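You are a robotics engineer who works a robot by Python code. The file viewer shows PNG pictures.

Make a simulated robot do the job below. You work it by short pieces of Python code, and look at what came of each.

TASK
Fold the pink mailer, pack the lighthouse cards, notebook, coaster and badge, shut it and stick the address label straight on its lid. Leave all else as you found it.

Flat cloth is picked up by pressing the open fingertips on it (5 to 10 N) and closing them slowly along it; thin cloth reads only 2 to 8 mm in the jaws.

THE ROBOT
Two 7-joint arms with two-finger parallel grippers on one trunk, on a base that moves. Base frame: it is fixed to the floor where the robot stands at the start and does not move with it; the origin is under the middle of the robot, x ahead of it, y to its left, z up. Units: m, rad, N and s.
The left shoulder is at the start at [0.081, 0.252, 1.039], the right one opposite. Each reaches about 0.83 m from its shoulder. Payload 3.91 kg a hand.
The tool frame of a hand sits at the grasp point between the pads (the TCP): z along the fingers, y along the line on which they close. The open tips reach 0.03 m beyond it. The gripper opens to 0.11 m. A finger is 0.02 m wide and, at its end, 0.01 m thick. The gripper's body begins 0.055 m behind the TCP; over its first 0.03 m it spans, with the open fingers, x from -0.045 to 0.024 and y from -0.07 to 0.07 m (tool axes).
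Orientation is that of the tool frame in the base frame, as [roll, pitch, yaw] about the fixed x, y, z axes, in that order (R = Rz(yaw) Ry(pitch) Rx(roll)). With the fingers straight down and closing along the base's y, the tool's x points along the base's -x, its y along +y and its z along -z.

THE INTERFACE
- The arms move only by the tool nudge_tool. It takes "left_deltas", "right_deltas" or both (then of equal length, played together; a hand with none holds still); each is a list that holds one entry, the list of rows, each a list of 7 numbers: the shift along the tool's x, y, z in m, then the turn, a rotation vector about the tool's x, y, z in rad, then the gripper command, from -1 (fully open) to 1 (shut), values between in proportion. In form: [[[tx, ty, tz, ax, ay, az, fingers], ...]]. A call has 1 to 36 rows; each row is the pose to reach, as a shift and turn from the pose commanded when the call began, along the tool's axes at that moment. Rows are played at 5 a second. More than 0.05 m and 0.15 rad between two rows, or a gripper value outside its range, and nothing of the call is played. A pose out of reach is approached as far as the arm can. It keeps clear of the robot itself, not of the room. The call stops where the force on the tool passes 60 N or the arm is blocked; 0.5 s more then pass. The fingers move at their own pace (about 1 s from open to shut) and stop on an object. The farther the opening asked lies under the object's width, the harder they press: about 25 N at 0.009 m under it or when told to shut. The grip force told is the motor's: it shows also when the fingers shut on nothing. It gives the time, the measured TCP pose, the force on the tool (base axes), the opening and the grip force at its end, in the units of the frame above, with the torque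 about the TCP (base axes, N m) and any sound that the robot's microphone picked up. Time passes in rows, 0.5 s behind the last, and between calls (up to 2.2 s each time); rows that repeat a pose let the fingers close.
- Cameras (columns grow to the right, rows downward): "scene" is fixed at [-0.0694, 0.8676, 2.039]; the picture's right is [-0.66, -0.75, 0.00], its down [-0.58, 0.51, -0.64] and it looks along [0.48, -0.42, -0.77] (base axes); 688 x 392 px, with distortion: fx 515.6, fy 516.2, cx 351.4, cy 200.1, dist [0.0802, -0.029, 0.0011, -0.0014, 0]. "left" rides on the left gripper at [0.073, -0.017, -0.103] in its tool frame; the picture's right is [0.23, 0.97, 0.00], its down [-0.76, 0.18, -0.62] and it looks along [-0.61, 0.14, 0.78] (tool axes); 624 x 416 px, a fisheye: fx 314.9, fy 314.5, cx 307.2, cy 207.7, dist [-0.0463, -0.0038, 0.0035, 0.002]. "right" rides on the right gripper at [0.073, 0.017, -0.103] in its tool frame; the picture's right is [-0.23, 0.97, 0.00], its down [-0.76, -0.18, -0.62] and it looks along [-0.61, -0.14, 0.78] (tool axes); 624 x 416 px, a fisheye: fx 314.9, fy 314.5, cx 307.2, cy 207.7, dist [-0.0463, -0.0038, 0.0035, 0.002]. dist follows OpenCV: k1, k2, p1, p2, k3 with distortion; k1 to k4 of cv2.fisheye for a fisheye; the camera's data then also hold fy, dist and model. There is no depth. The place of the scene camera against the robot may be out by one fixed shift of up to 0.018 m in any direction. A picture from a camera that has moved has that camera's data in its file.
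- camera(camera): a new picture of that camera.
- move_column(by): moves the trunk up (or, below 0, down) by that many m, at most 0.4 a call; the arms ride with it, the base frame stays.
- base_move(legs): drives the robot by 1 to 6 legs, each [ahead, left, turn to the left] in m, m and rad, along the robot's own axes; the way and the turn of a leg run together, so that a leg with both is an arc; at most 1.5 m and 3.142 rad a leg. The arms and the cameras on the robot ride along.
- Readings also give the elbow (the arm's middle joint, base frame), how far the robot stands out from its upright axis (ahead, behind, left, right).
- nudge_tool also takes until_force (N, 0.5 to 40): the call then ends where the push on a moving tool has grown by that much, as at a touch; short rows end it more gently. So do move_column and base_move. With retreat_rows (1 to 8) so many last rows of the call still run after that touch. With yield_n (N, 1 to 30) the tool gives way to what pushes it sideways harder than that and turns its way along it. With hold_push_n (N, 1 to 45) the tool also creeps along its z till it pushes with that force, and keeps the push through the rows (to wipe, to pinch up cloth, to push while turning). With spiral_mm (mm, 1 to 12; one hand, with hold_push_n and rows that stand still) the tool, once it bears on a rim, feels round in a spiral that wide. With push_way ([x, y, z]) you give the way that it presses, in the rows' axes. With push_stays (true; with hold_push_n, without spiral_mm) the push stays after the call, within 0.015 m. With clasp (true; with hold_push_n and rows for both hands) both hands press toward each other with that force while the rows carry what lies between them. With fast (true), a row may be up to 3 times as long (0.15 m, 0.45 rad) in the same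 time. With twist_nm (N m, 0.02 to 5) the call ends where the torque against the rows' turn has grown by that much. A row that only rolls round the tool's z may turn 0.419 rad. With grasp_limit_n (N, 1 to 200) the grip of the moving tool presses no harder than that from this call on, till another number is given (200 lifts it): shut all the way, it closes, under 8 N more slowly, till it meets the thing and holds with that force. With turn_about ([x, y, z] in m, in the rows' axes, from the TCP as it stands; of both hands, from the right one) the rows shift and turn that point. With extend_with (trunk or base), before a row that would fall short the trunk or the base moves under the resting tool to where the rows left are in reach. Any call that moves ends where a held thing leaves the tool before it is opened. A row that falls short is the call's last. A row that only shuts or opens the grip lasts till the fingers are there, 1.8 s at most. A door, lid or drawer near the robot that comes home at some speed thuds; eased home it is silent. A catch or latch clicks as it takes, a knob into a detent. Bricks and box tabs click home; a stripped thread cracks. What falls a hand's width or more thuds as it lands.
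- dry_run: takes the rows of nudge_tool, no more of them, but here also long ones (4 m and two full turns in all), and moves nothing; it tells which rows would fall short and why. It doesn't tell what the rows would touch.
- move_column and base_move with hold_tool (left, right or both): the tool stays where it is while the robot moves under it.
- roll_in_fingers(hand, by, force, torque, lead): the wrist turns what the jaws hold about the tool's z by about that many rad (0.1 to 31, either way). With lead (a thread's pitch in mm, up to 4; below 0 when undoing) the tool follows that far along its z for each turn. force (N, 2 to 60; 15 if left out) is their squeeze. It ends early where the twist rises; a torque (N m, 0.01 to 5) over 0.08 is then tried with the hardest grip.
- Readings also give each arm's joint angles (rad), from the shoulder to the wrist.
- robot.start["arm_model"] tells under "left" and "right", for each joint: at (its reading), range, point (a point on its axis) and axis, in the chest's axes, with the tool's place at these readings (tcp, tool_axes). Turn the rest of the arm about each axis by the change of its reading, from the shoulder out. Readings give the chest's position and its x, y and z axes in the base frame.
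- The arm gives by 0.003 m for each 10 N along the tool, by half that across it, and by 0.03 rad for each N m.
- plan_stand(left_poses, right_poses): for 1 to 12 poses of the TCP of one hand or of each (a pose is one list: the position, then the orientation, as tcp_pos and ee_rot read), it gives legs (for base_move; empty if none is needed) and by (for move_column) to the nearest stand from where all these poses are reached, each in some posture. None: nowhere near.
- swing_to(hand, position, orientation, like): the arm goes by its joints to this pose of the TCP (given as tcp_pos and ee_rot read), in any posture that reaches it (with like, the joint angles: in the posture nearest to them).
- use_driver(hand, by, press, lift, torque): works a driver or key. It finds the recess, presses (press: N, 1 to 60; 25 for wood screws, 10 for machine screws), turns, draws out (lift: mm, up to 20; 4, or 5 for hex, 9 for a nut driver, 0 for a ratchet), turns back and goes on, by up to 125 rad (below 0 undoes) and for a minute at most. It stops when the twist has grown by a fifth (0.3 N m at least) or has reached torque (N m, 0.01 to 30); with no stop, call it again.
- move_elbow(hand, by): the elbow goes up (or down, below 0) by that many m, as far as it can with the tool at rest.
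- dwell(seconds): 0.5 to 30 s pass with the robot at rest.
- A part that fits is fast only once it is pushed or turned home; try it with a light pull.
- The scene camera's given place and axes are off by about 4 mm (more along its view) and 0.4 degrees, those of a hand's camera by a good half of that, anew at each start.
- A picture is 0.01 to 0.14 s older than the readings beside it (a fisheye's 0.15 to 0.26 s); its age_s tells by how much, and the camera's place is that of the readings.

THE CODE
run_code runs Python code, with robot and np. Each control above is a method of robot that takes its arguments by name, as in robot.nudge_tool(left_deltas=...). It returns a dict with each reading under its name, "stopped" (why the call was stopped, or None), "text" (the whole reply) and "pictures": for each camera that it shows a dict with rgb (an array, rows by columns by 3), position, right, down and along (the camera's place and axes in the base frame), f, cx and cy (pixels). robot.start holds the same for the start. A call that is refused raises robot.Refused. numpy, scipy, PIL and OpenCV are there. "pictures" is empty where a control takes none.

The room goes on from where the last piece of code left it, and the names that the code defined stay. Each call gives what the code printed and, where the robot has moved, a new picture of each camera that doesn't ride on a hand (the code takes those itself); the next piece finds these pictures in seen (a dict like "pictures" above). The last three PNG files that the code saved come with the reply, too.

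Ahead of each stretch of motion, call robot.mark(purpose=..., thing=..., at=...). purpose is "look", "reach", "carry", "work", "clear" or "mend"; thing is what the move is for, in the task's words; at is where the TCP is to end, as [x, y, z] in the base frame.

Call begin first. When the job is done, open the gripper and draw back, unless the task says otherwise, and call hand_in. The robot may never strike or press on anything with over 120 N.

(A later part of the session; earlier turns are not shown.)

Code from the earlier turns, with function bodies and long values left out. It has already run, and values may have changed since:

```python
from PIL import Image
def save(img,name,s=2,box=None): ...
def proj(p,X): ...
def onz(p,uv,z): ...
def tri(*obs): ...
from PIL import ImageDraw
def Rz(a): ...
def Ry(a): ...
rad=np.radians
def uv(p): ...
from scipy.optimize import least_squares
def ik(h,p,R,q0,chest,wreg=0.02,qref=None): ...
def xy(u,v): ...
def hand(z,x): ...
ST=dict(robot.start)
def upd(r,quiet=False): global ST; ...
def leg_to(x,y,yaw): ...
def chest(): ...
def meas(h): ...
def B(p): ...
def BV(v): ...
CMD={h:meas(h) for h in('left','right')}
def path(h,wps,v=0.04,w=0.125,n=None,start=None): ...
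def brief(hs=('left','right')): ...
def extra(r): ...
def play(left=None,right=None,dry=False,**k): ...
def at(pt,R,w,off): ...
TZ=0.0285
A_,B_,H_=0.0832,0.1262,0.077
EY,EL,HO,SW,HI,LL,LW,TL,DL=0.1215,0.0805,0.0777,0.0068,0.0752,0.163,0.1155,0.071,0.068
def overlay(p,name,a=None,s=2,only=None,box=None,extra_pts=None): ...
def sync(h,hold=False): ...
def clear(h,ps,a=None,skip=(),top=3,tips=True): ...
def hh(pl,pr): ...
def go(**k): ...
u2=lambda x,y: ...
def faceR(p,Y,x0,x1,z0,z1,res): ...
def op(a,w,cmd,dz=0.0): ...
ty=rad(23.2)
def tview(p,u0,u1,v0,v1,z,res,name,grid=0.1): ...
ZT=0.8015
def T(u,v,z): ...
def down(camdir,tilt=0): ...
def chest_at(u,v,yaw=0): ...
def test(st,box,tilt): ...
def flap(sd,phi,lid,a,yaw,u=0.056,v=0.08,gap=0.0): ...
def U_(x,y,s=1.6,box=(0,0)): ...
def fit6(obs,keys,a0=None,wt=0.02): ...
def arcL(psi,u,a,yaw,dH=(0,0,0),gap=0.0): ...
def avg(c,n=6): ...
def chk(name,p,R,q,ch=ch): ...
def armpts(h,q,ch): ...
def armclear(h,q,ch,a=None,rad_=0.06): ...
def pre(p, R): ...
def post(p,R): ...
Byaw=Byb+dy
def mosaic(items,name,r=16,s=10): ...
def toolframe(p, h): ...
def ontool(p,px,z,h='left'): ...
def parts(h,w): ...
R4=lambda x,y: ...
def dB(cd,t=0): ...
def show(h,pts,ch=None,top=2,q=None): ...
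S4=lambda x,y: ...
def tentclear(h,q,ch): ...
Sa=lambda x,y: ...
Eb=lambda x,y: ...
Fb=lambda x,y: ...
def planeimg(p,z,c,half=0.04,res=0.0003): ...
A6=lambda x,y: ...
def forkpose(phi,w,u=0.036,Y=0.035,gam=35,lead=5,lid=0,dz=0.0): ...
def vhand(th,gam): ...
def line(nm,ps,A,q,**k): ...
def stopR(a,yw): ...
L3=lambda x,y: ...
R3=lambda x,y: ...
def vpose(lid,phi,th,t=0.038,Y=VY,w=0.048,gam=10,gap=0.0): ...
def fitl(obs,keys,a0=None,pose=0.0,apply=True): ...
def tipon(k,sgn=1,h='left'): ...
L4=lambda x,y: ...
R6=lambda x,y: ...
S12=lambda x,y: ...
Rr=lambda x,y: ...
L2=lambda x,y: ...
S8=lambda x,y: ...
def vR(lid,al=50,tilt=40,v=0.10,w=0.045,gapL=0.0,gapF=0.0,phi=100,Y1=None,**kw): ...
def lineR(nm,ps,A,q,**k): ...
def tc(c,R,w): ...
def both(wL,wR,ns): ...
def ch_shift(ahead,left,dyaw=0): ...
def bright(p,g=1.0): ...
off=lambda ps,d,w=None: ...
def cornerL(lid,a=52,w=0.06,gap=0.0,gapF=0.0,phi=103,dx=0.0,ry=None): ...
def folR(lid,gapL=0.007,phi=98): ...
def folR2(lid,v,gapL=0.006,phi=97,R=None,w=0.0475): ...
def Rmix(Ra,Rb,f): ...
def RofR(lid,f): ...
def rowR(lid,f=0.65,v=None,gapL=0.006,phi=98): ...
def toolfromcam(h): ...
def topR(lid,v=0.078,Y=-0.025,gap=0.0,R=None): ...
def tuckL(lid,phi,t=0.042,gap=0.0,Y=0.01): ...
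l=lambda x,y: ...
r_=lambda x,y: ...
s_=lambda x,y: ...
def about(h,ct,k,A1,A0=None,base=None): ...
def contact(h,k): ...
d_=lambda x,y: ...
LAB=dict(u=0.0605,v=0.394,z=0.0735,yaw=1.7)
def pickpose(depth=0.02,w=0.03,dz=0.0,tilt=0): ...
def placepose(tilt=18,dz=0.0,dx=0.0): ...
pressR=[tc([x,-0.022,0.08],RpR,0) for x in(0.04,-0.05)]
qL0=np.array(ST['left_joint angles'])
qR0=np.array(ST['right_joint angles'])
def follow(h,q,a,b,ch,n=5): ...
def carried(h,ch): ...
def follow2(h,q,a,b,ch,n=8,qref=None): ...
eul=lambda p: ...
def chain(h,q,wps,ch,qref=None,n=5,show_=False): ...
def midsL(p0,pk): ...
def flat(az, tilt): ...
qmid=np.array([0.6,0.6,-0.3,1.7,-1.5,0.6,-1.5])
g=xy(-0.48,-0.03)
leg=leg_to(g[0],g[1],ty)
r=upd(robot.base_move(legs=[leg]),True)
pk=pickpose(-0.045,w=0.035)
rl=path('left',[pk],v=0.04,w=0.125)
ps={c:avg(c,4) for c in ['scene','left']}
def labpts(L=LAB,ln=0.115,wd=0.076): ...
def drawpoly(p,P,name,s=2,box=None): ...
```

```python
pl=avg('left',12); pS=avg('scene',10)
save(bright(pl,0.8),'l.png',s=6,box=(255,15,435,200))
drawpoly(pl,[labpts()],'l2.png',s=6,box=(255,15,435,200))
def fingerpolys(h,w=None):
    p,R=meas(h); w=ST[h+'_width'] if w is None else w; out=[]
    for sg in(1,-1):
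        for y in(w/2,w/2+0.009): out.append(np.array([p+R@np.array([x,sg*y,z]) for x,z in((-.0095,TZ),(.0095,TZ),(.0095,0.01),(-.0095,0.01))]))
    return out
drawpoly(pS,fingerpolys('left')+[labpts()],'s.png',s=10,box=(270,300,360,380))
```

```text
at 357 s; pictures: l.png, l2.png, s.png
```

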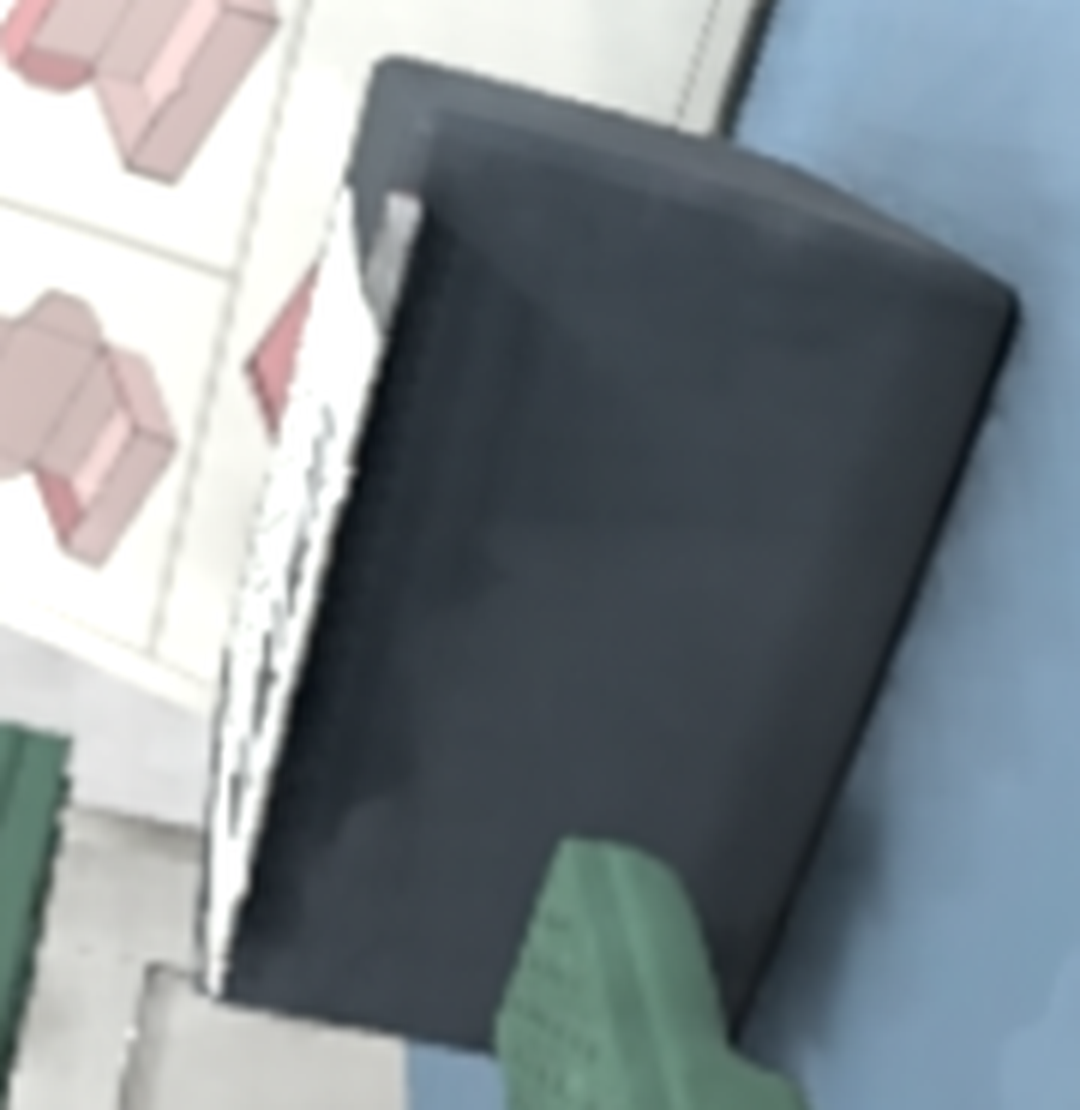

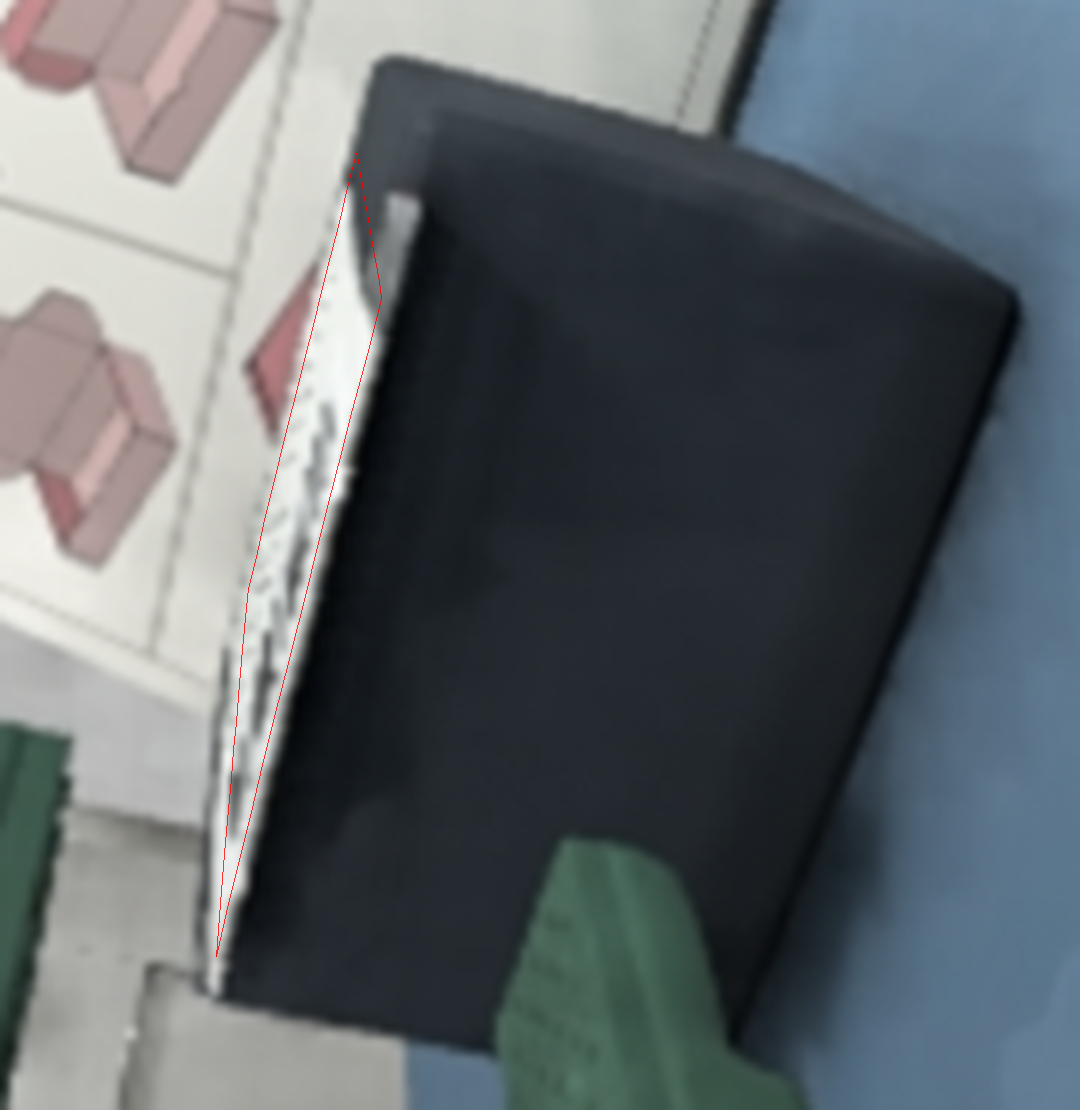

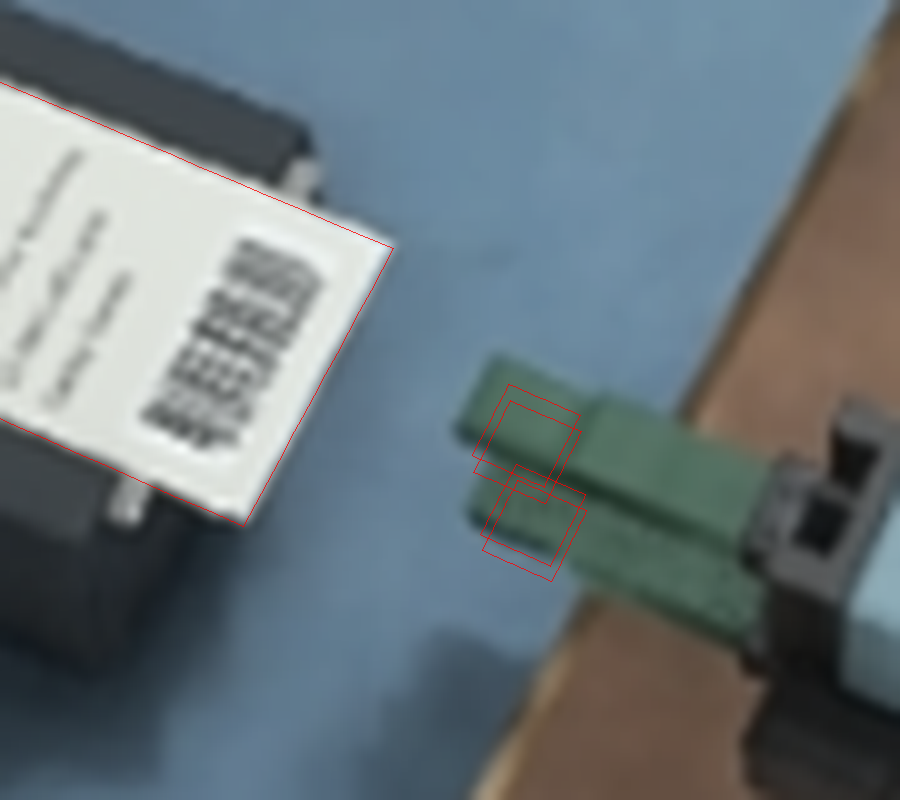

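```python
l=lambda x,y:np.array(U_(x,y,6,(255,15))); s_=lambda x,y:np.array(U_(x,y,10,(270,300)))
p,R=meas('left'); w=0.035
Fp=np.array([p+R@np.array(a) for a in((.0095,-(w/2+0.009),TZ),(-.0095,-(w/2+0.009),TZ),(-.0095,w/2+0.009,TZ))])
d=np.array([s_(497,353),s_(455,425),s_(468,522)])-proj(pS,Fp); print(d.round(1)); dS=d.mean(0)
pxS=np.array([d_(667,675),d_(820,397),d_(402,222),d_(238,488)])-dS
pxL=[(0,l(216,995)),(1,l(385,335)),(2,l(347,187))]
def res(x):
    L=dict(u=x[0],v=x[1],z=x[2],yaw=x[3]); P=labpts(L,x[4],x[5])
    return np.r_[(proj(pS,P)+x[6:8]-pxS).ravel(),np.ravel([proj(pl,P[i])[0]-q for i,q in pxL]),x[6:8]*1.0]
f=least_squares(res,[0.056,0.398,0.0735,1.7,0.115,0.076,0,0],x_scale=[.001,.001,.001,1,.001,.001,1,1]); print(f.x.round(4),f.fun.round(1))
LAB.update(u=f.x[0],v=f.x[1],z=f.x[2],yaw=f.x[3])
print('bar R end',tri((pl,l(420,200)),(pS,np.array(d_(742,318))-dS)))
X_,_=tri((pl,l(420,200)),(pS,np.array(d_(742,318))-dS)); print(uv(X_),X_[2]-ZT)
print('disp FR bottom',uv(onz(pl,l(1020,305),ZT)[0]),'front edge',uv(onz(pl,l(745,1040),ZT)[0]),uv(onz(pl,l(890,680),ZT)[0]))
# closing-plane check: where the model puts the fingers
drawpoly(pl,fingerpolys('left')+[labpts(LAB,f.x[4],f.x[5])],'l.png',s=4,box=(200,15,435,260))
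```

```text
[[-1.2 -3.1]
 [-1.7 -3.1]
 [-1.4 -2.9]]
[0.0552 0.3958 0.073  2.7406 0.1148 0.0748 0.298  0.6749] [ 0.5 -0.6 -0.6 -0.4 -0.5  0.3  0.4  0.1 -0.1  0.3 -0.5  0.   1.  -0.2  0.3  0.7]
bar R end (array([0.4477, 0.5716, 0.8721]), [0.0002, 0.0002])
[0.0816 0.349 ] 0.07062446892410379
disp FR bottom [0.0935 0.3417] front edge [0.0862 0.4461] [0.0889 0.3917]
at 357 s; pictures: l.png
```

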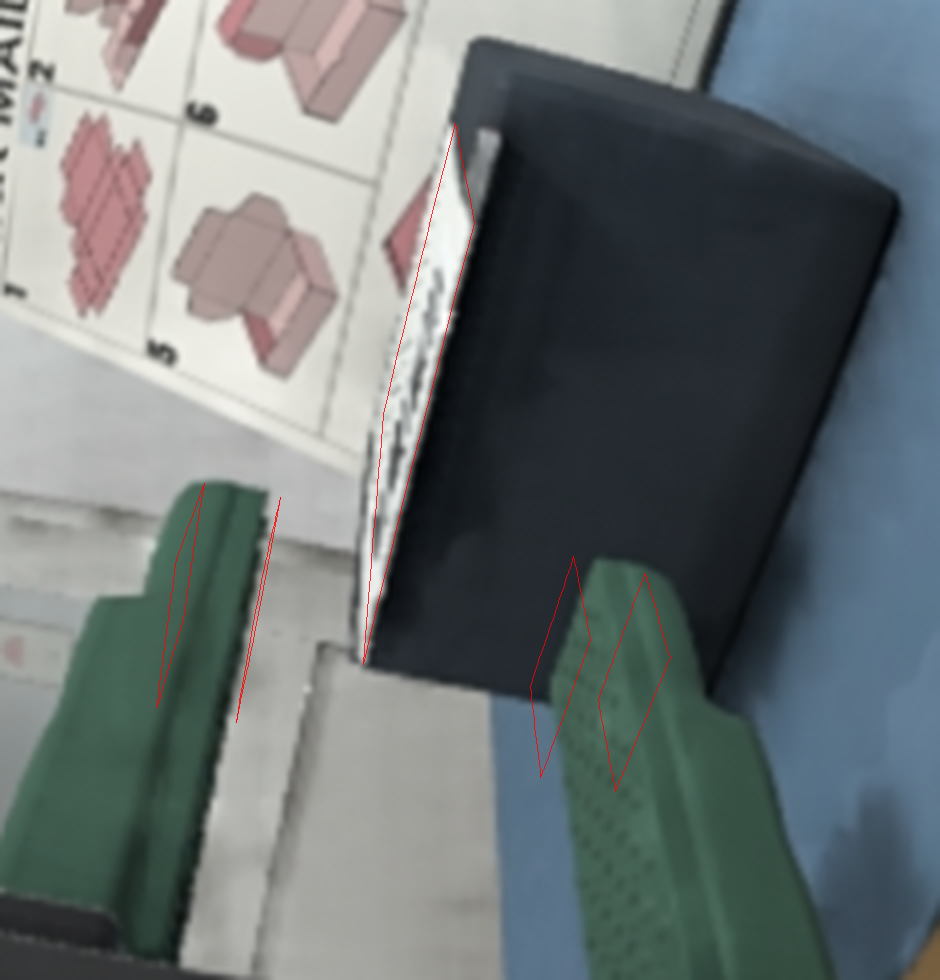

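```python
LAB['yaw']=2.3
sync('left')
g1=pickpose(0.0175,w=0.02,dz=0.0002)
rl=path('left',[pickpose(-0.01,w=0.024),g1],n=6)
rl+=[g1,(g1[0],g1[1],0.0),(g1[0],g1[1],0.0)]
robot.mark(purpose='reach',thing='address label',at=list(map(float,g1[0])))
go(left=rl)
print(uv(meas('left')[0]),meas('left')[0][2]-ZT)
pl=avg('left',3); save(bright(pl,0.8),'l0.png',s=3,box=(170,0,450,280))
az=ty+rad(LAB['yaw']); eL=np.array([np.cos(az),np.sin(az),0])
rl=[(g1[0]+eL*f_+[0,0,h_],g1[1],0.0) for f_,h_ in((0,0.004),(0.001,0.009),(0.002,0.014),(0.003,0.019),(0.004,0.024),(0.006,0.03))]
robot.mark(purpose='carry',thing='address label',at=list(map(float,placepose()[0])))
r=go(left=rl+[rl[-1]],until_force=5)
pl=avg('left',3); save(bright(pl,0.8),'l.png',s=3,box=(170,0,450,280))
pS=avg('scene',6); save(pS['rgb'],'s.png',s=8,box=(228,280,358,385))
```

```text
>> left_mean force: [0.18, 0.3, -0.01]
  >> right_mean force: [-0.25, -0.02, 0.13]
  >> left joints allow a turn about the tool's z of: [0.524, -6.283]
  >> stops so far: 1, the hardest at 67 N
t 359.4 stopped None
left tcpB [-0.8123  0.4393  0.0742] zB [ 0.615  0.788 -0.007] F_B [-0.1 -0.2  0.3] T_B [ 0.02 -0.01  0.  ] w 0.0001 gf 25.0 q [ 1.    1.3  -1.31  1.9  -1.05 -0.91 -2.39] elb z 1.053 err mm [1.4 1.  1. ]
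[0.0459 0.395 ] 0.07420000000000004
  >> left joints allow a turn about the tool's z of: [0.524, -6.283]
  >> stops so far: 1, the hardest at 67 N
t 361.1 stopped None
left tcpB [-0.8105  0.4425  0.1045] zB [ 0.615  0.788 -0.007] F_B [-0.3 -0.   0.1] T_B [ 0.04 -0.    0.01] w 0.0001 gf 24.8 q [ 1.03  1.34 -1.28  1.96 -0.97 -0.88 -2.45] elb z 1.071 err mm [-0.6 -0.5  1.3]
at 361 s; pictures: scene, l0.png, l.png, s.png
```

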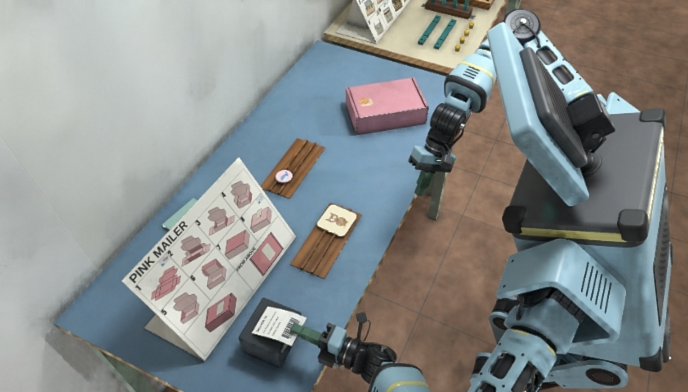

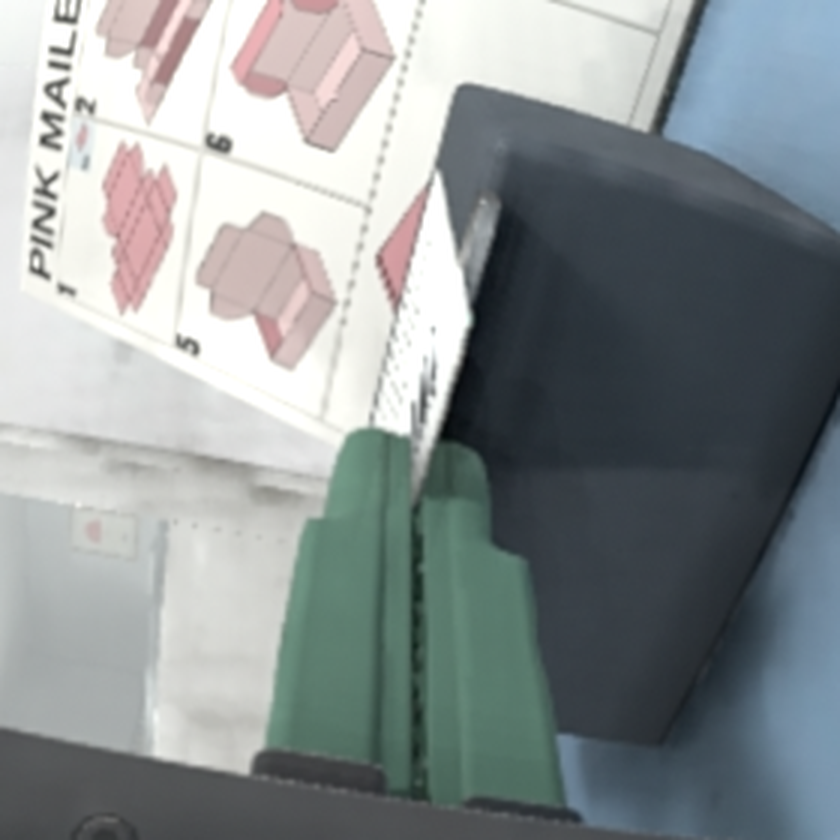

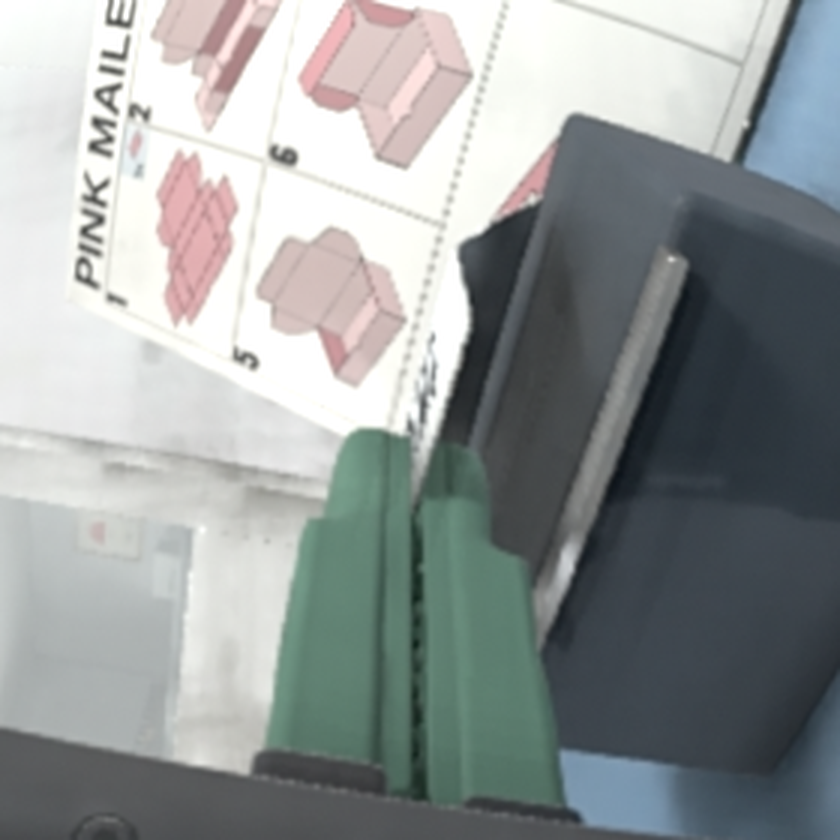

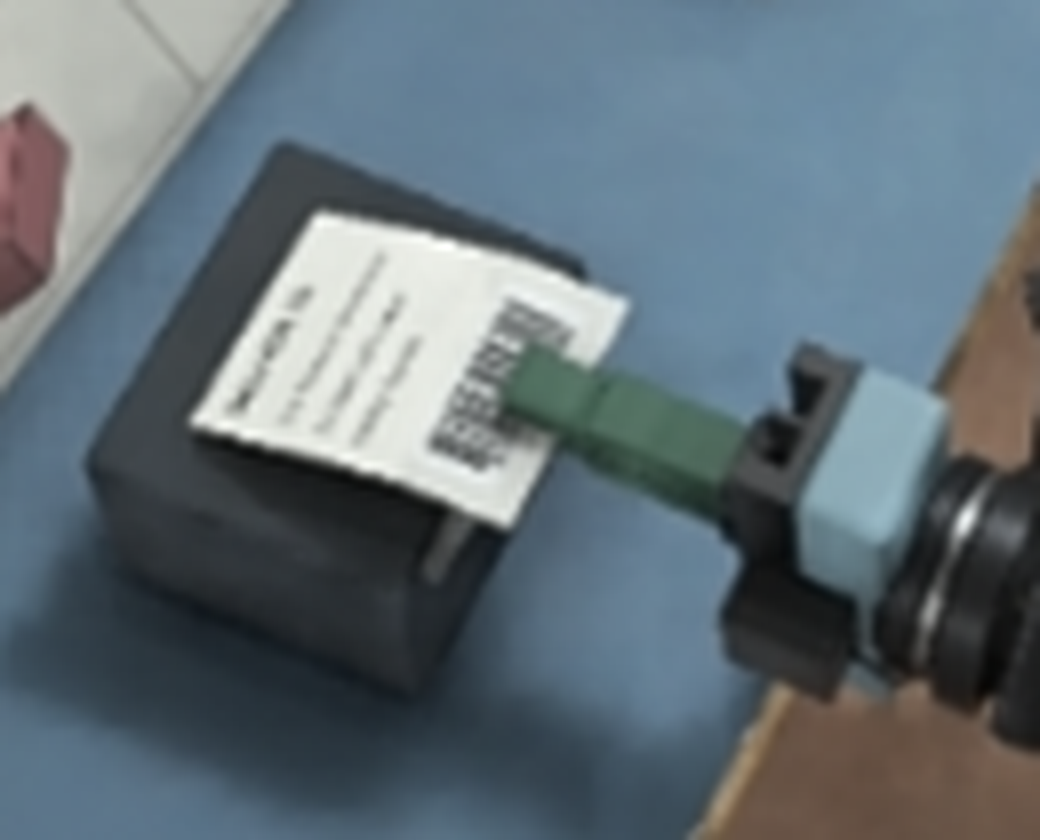

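```python
p0,R0c=CMD['left']
rl=path('left',[(p0+eL*0.004+[0,0,0.035],R0c,0.0),(p0-eL*0.012+[0,0,0.08],R0c,0.0)],n=7)
r=go(left=rl+[rl[-1]]*2)
pl=avg('left',4); save(bright(pl,0.9),'l.png',s=3,box=(170,0,480,280))
pS=avg('scene',8); save(pS['rgb'],'s.png',s=8,box=(228,270,358,385))
pr=avg('right',4); save(pr['rgb'],'r.png',s=2)
```

```text
>> left_mean force: [0.11, 0.03, 0.38]
  >> right_mean force: [-0.3, -0.19, -0.02]
  >> left joints allow a turn about the tool's z of: [0.349, -5.585]
  >> stops so far: 1, the hardest at 67 N
t 363.1 stopped None
left tcpB [-0.8178  0.4341  0.1836] zB [ 0.615  0.788 -0.007] F_B [-0.9  0.6 -0.6] T_B [0. 0. 0.] w 0.0001 gf 25.4 q [ 1.1   1.5  -1.2   2.16 -0.76 -0.84 -2.58] elb z 1.1201 err mm [-0.5  0.5  0.4]
at 363 s; pictures: scene, l.png, s.png, r.png
```

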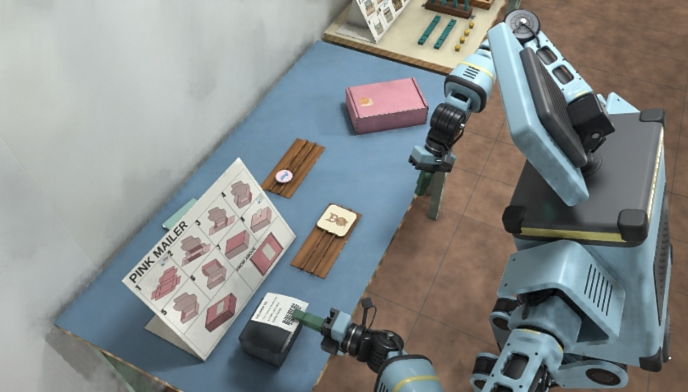

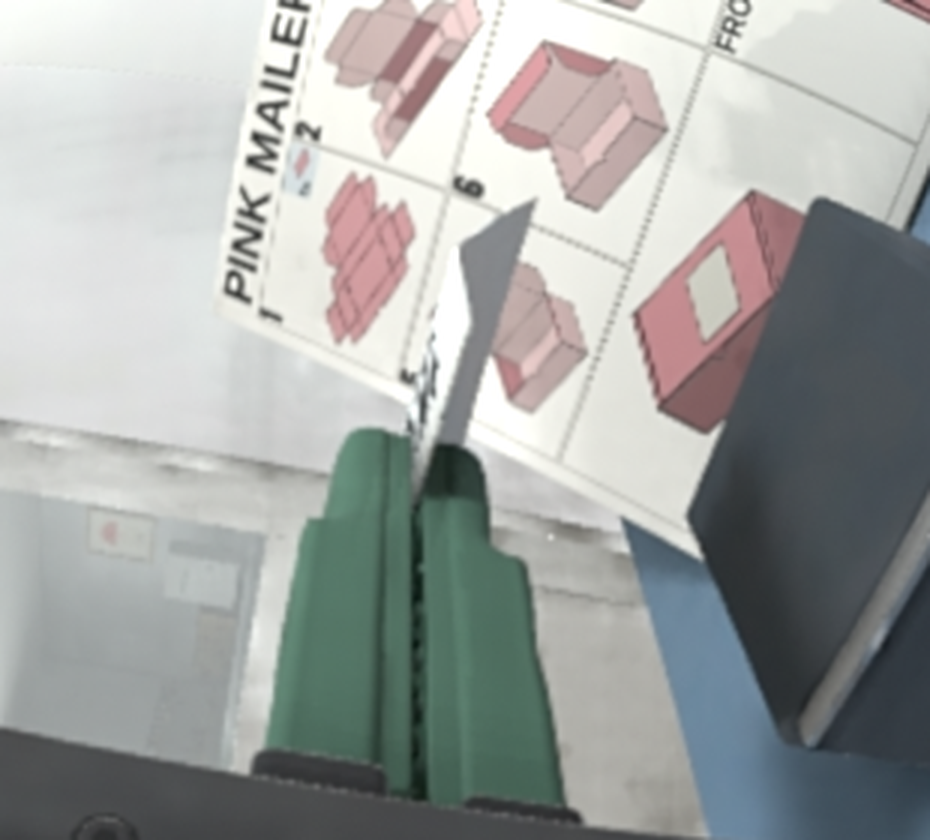

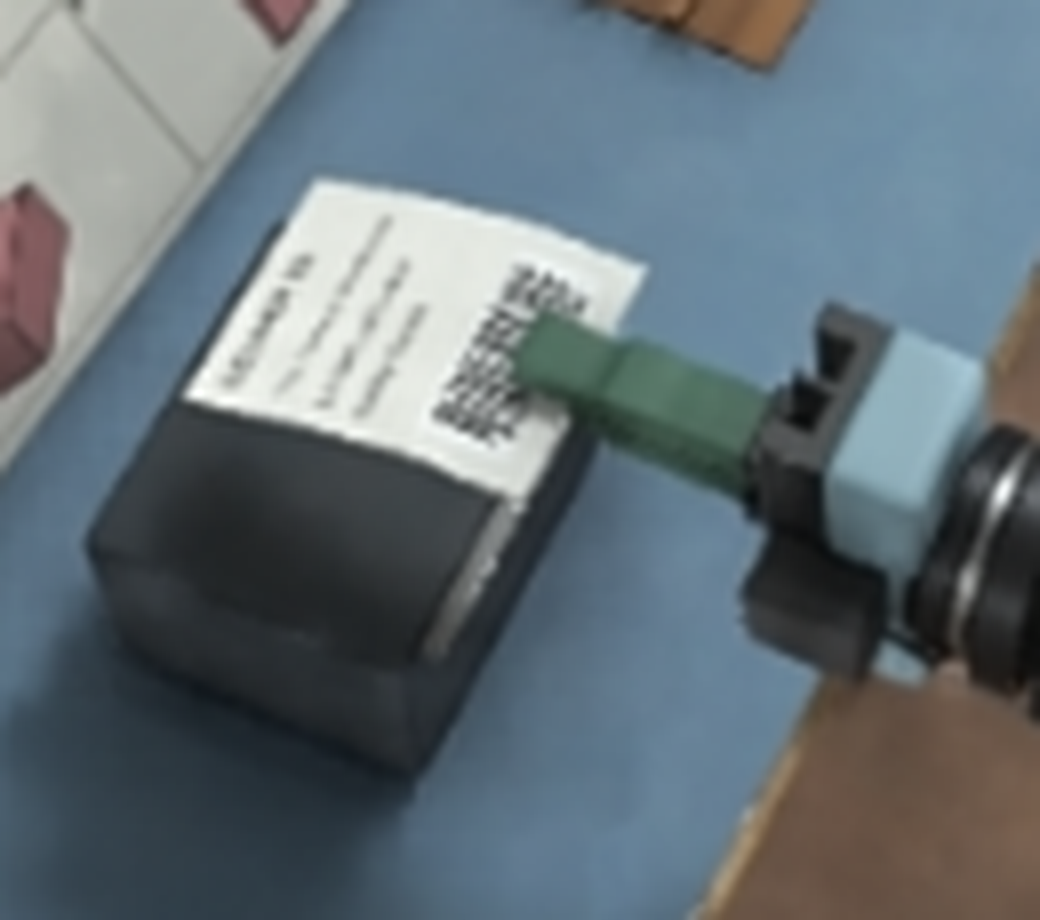

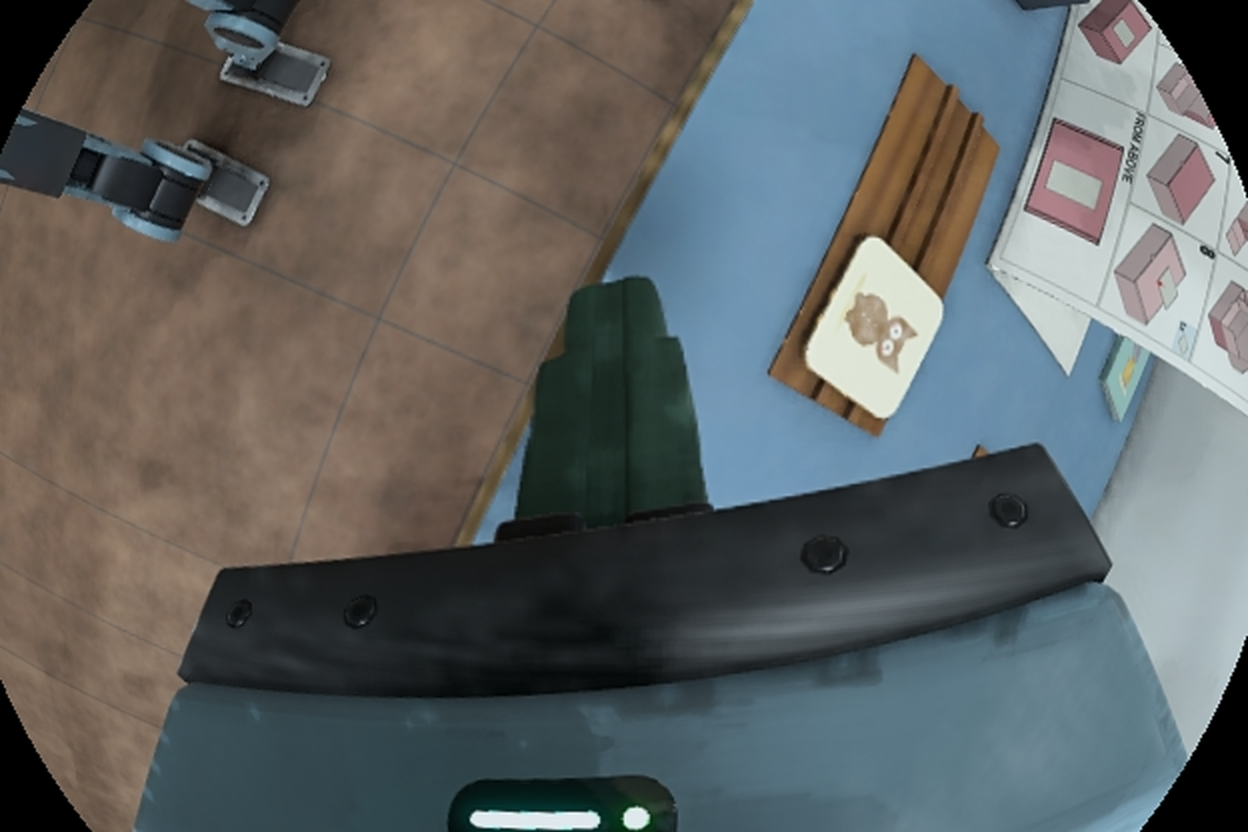

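```python
l=lambda x,y:np.array(U_(x,y,3,(170,0))); s_=lambda x,y:np.array(U_(x,y,8,(228,270)))
p,R=meas('left')
Fp=np.array([p+R@np.array(a) for a in((.0105,-0.0105,TZ),(-.0105,-0.0105,TZ))]); d=np.array([s_(545,312),s_(512,370)])-proj(pS,Fp); print(d.round(1)); dS2=d.mean(0)
def labtool(x):
    """x: side shift, yaw, grip depth, two hinge angles -> corner rows in the tool frame (y is down)"""
    x0,yw,dep,a1,a2=x[:5]; Ls=0.1148/3; pts=[np.array([0,0,-dep])]; a=0
    for da in(0,a1,a2): a+=rad(da); pts.append(pts[-1]+Ls*np.array([0,np.sin(a),np.cos(a)]))
    Q=Ry(rad(yw)); return np.array([[Q@(c+[sg*0.0374,0,0])+[x0,0,TZ] for sg in(1,-1)] for c in pts])
def res(x):
    P=labtool(x)@R.T+p
    return np.r_[(proj(pl,np.array([P[0,0],P[1,0],P[3,0]]))-[l(470,320),l(460,245),l(535,199)]).ravel(),(proj(pS,np.array([P[0,0],P[0,1],P[3,0],P[3,1]]))+x[5:7]-[s_(650,267),s_(520,500),s_(316,180),s_(183,400)]).ravel(),(x[5:7]-dS2)*1.0]
f=least_squares(res,[0,0,0.018,13,5,*dS2],x_scale=[.001,1,.001,1,1,1,1]); print(f.x.round(4),f.fun.round(1)); LT=f.x[:5].copy(); print(labtool(LT).round(4))
def placeL(tilt=8,h=0.017,back=0.0,Y=-0.022):
    R=Rz(-Byaw)@flat(Byaw,tilt); return at([-0.0574+LT[2]+0.003-back,Y,0.0802+h],R,0.0,[LT[0],0,TZ])
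def pressR_(x,z=0.0,w=0.028,lean=6): return at([x,-0.022,0.0802+z],Ry(rad(-lean))@hand([0,0,-1],[-1,0,0]),w,[0,0,TZ])
def asif(ps_,st_):
    x,y,h=ST['robot x, y, heading']; M=Rz(h-ty-rad(st_[2])); return (np.array([x,y,0])+M@(ps_[0]-np.r_[xy(st_[0],st_[1])[:2],0]),M@ps_[1],ps_[2])
for st_ in((-0.33,-0.51,-5),(-0.34,-0.56,0),(-0.36,-0.45,-15)):
    print(st_)
    a=path('left',[asif(placeL(8,0.07),st_),asif(placeL(8,0.017),st_),asif(placeL(8,0.03,back=0.07),st_)]); play(left=a,dry=True)
    q=np.array(ST['left_joint angles'])
    for i,p_ in enumerate(a): q,e,el=ik('left',p_[0],p_[1],q,chest()); (i==len(a)-4) and print('  L',q.round(2))
    print('  L',q.round(2))
    b=path('right',[asif(pressR_(0.04,0.08),st_),asif(pressR_(0.04),st_),asif(pressR_(-0.05),st_)]); play(right=b,dry=True)
    q=np.array(ST['right_joint angles'])
    for i,p_ in enumerate(b): q,e,el=ik('right',p_[0],p_[1],q,chest()); (i==len(b)-4) and print('  R',q.round(2))
print(hh(placeL(),pressR_(0.04)),pressR_(0.04)[1].T@[0,0,1],BV(pressR_(0.04)[1][:,2]))
```

```text
[[-1.  -1.6]
 [-0.7 -2.4]]
[-0.0011 -0.9874  0.0213  4.8602 25.3535 -2.0057 -2.6141] [-0.6 -0.3 -1.7  0.1  0.1 -0.5 -0.2  0.5  1.   0.3 -0.1 -0.1  0.4 -0.1 -1.2 -0.6]
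[[[ 0.0367  0.      0.0079]
  [-0.0381  0.      0.0066]]

 [[ 0.036   0.      0.0462]
  [-0.0388  0.      0.0449]]

 [[ 0.0353  0.0032  0.0843]
  [-0.0394  0.0032  0.083 ]]

 [[ 0.0348  0.0225  0.1173]
  [-0.04    0.0225  0.1161]]]
(-0.33, -0.51, -5)
18 rows: every row is in reach
  L [ 1.51  0.86 -1.71  2.06 -0.76 -0.53 -2.82]
  L [ 1.45  1.07 -1.71  2.24 -0.87 -0.51 -2.78]
11 rows: every row is in reach
  R [ 2.22 -0.05 -2.12  1.13 -1.22  1.2  -1.29]
(-0.34, -0.56, 0)
18 rows: every row is in reach
  L [ 1.4   0.87 -1.53  1.97 -0.82 -0.3  -2.81]
  L [ 1.26  1.09 -1.42  2.14 -0.96 -0.25 -2.71]
12 rows: every row is in reach
  R [ 2.21 -0.07 -2.13  1.06 -1.2   1.22 -1.25]
(-0.36, -0.45, -15)
17 rows: every row is in reach
  L [ 1.51  0.88 -1.71  2.05 -0.7  -0.67 -2.84]
  L [ 1.46  1.08 -1.73  2.25 -0.78 -0.69 -2.83]
14 rows: every row is in reach
  R [ 2.1  -0.26 -2.08  0.68 -1.2   1.31 -1.65]
hands body/cam 36 [-0.1045  0.     -0.9945] [ 0.1045 -0.     -0.9945]
at 363 s; pictures: scene
```

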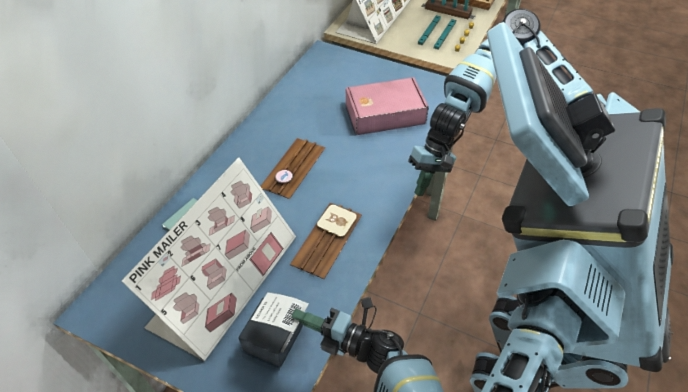

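```python
g=xy(-0.335,-0.51); leg=leg_to(g[0],g[1],ty+rad(-5)); print(leg)
robot.mark(purpose='carry',thing='address label',at=list(map(float,placeL()[0])))
r=upd(robot.base_move(legs=[leg]),True); extra(r); print(r['stopped'],ST['robot x, y, heading'],uv(np.r_[ST['robot x, y, heading'][:2],0]),np.degrees(ST['robot x, y, heading'][2]-ty))
for h in('left','right'): CMD[h]=meas(h)
brief()
ps={c:avg(c,3) for c in ['scene','left','right']}
overlay(ps['right'],'r.png',s=1.6,only=['f','sL','sR','lid']); overlay(ps['scene'],'s.png',s=5,box=(270,40,470,200),only=['f','sL','sR','lid']); save(ps['left']['rgb'],'l.png',s=1.6)
```

```text
[0.15807950887625732, -0.4743069519656445, -0.090350076137032]
  >> stops so far: 1, the hardest at 67 N
None [0.3993, -0.3824, 0.32] [-0.3386 -0.5088] -4.865350555813658
left tcpB [-0.303   0.2291  0.1833] zB [ 0.684  0.729 -0.005] F_B [-0.  -0.1 -0.3] T_B [ 0.01 -0.03  0.02] w 0.0001 gf 25.4 q [ 1.1   1.5  -1.2   2.16 -0.77 -0.84 -2.58] elb z 1.1177 err mm [0. 0. 0.]
right tcpB [-0.0326 -0.1753  0.1935] zB [-0.25   0.383 -0.889] F_B [-0.1 -0.5  0.1] T_B [-0.02  0.02 -0.02] w 0.0001 gf 19.3 q [ 2.45  0.6  -2.03  2.13 -1.39  0.75 -0.93] elb z 1.2657 err mm [0. 0. 0.]
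at 368 s; pictures: scene, r.png, s.png, l.png
```

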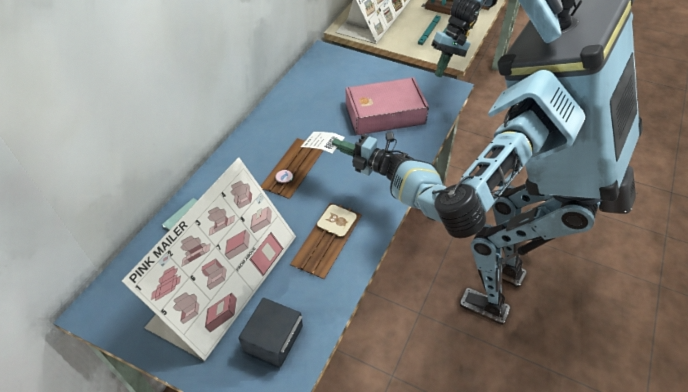

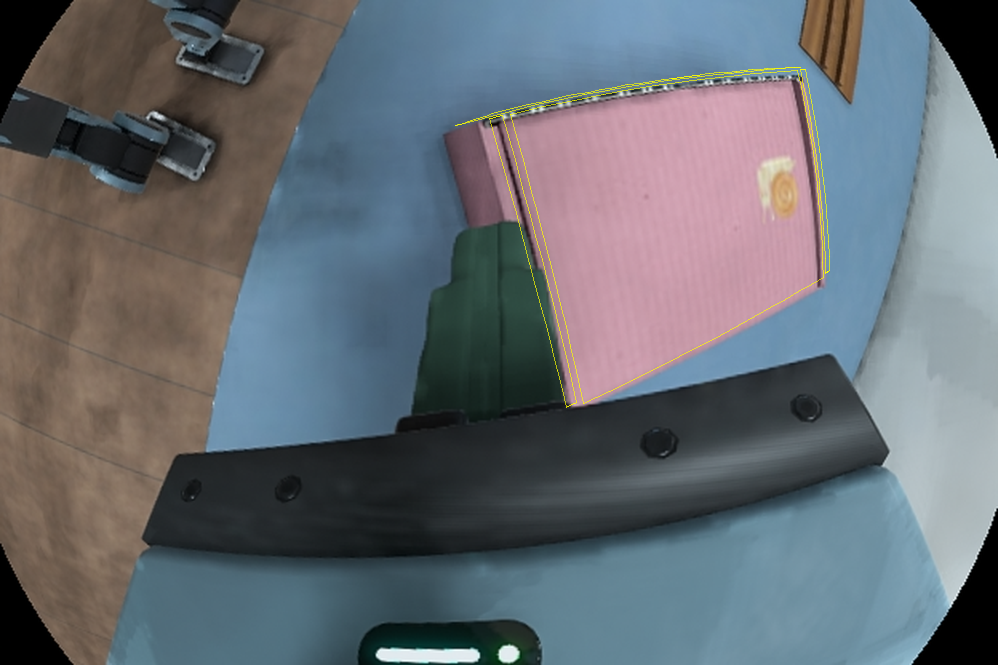

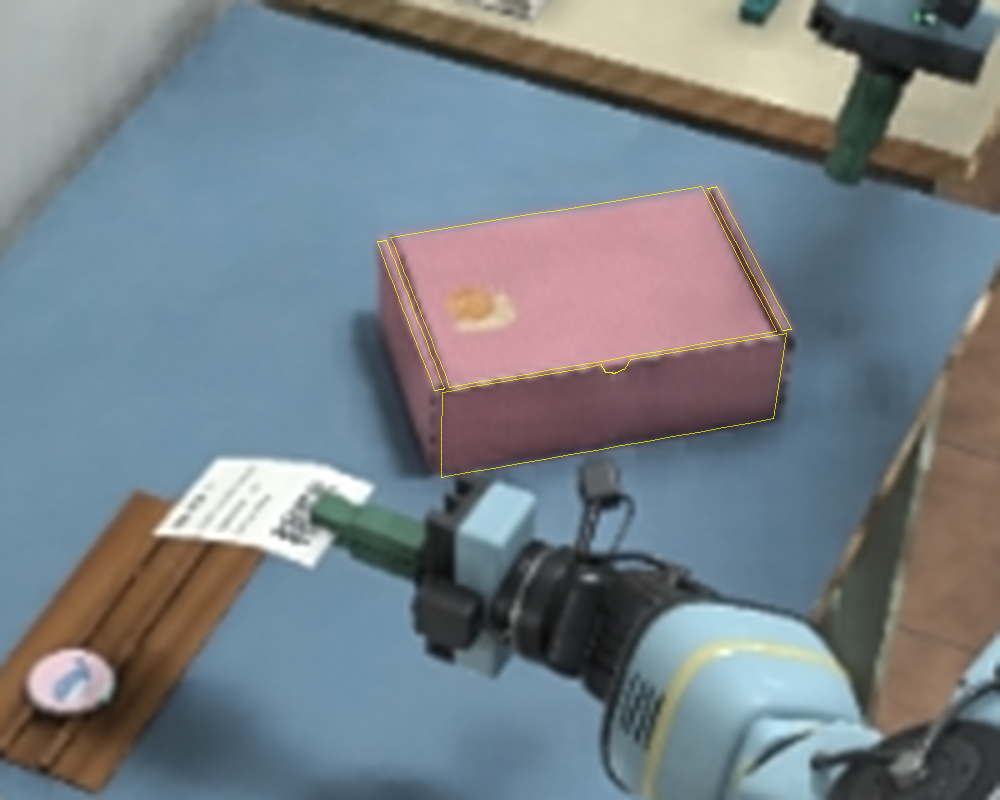

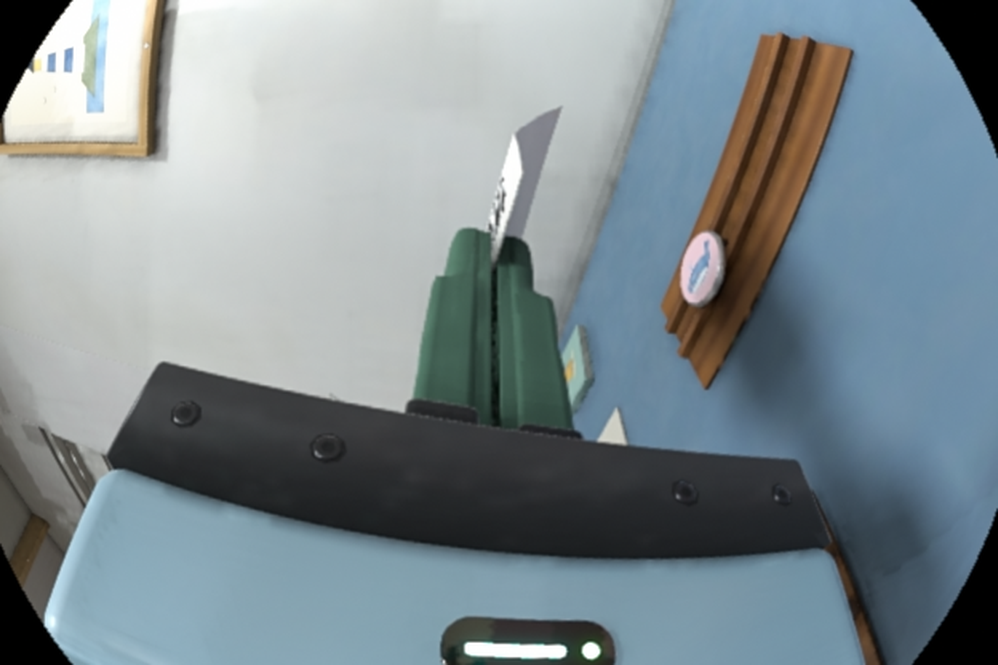

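```python
pr=ps['right']; save(bright(pr,0.9),'r0.png',s=4,box=(260,30,540,270))
obs=[(pr,U_(480,124),'oR',HO,-0.084,-0.001),(pr,U_(444,134),'oR',0,-0.084,-0.001),(pr,U_(800,76),'oL',HO,-0.084,-0.001),(pr,U_(825,286),'oL',HO,0.084,-0.001),(pr,U_(650,91),'f',H_,(-.12,.12)),(pr,U_(700,349),'lid',0,(-LW,LW),-0.001)]
fitl(obs,[],pose=0.01)
def pressR_(x,z=0.0,w=0.028,lean=3): return at([x,-0.022,0.0795+z],Ry(rad(-lean))@hand([0,0,-1],[-1,0,0]),w,[0,0,TZ])
hl=placeL(8,0.062); hr=pressR_(0.04,0.068)
p0,R0c=CMD['left']; mid=((p0+hl[0])/2+[0,0,0.012],Rmix(R0c,hl[1],0.6),0.0)
rl=path('left',[mid,hl],v=0.033,w=0.1); rr=path('right',[hr],n=len(rl))
for a,b in list(zip(rl,rr))[::2]+[(rl[-1],rr[-1])]: print(B(a[0]),clear('left',a,top=1),clear('right',b,top=1),hh(a,b))
play(left=rl,right=rr,dry=True)
go(left=rl+[rl[-1]]*2,right=rr+[rr[-1]]*2)
ps={c:avg(c,4) for c in ['scene','left','right']}
overlay(ps['right'],'r.png',s=2,only=['f','sL','sR','lid']); overlay(ps['left'],'l.png',s=2,only=['f','sL','sR','lid']); save(ps['scene']['rgb'],'s.png',s=8,box=(325,45,455,160))
```

```text
pose [ 5.6  -5.34 -0.8 ] {} res [-0.6 -1.1 -1.2  0.4  2.6 -0.8  0.9 -0.6  0.1 -3. ]
[-0.2888  0.2068  0.183 ] body/table 114 tip-/oR 86 hands cam/cam 309
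[-0.2429  0.1604  0.181 ] body/table 113 tip-/oR 77 hands cam/cam 242
[-0.1972  0.1142  0.1776] body/table 112 tip-/lid 73 hands cam/cam 187
[-0.1517  0.0682  0.1718] tip+/f 90 tip-/lid 71 hands body/cam 143
[-0.1064  0.0224  0.1606] fin+/tuck 66 tip-/lid 69 hands body/cam 84
[-0.0614 -0.0231  0.1462] body/f 43 tip+/lid 67 hands body/cam 56
[-0.0614 -0.0231  0.1462] body/f 43 tip+/lid 67 hands body/cam 56
11 rows: every row is in reach
  >> left_mean force: [0.1, -0.16, -0.28]
  >> right_mean force: [0.12, 0.11, 0.15]
  >> left joints allow a turn about the tool's z of: [0.698, -6.283]
  >> right joints allow a turn about the tool's z of: [3.491, -1.571]
  >> stops so far: 1, the hardest at 67 N
t 370.5 stopped None
left tcpB [-0.0613 -0.0227  0.1472] zB [ 0.991  0.004 -0.135] F_B [ 0.8 -0.5  0.1] T_B [ 0.01 -0.    0.02] w 0.0001 gf 25.5 q [ 1.72  0.84 -1.84  2.11 -0.64 -0.58 -2.8 ] elb z 1.0757 err mm [0.  0.4 1. ]
right tcpB [ 0.0361 -0.021   0.1746] zB [ 0.055 -0.004 -0.998] F_B [ 0.8 -0.7  0.3] T_B [-0.01 -0.02  0.02] w 0.0279 gf 0.0 q [ 2.3   0.   -2.05  1.11 -1.14  1.32 -1.36] elb z 1.2348 err mm [-2.4  1.  -1.4]
at 370 s; pictures: scene, r.png, l.png, s.png
```

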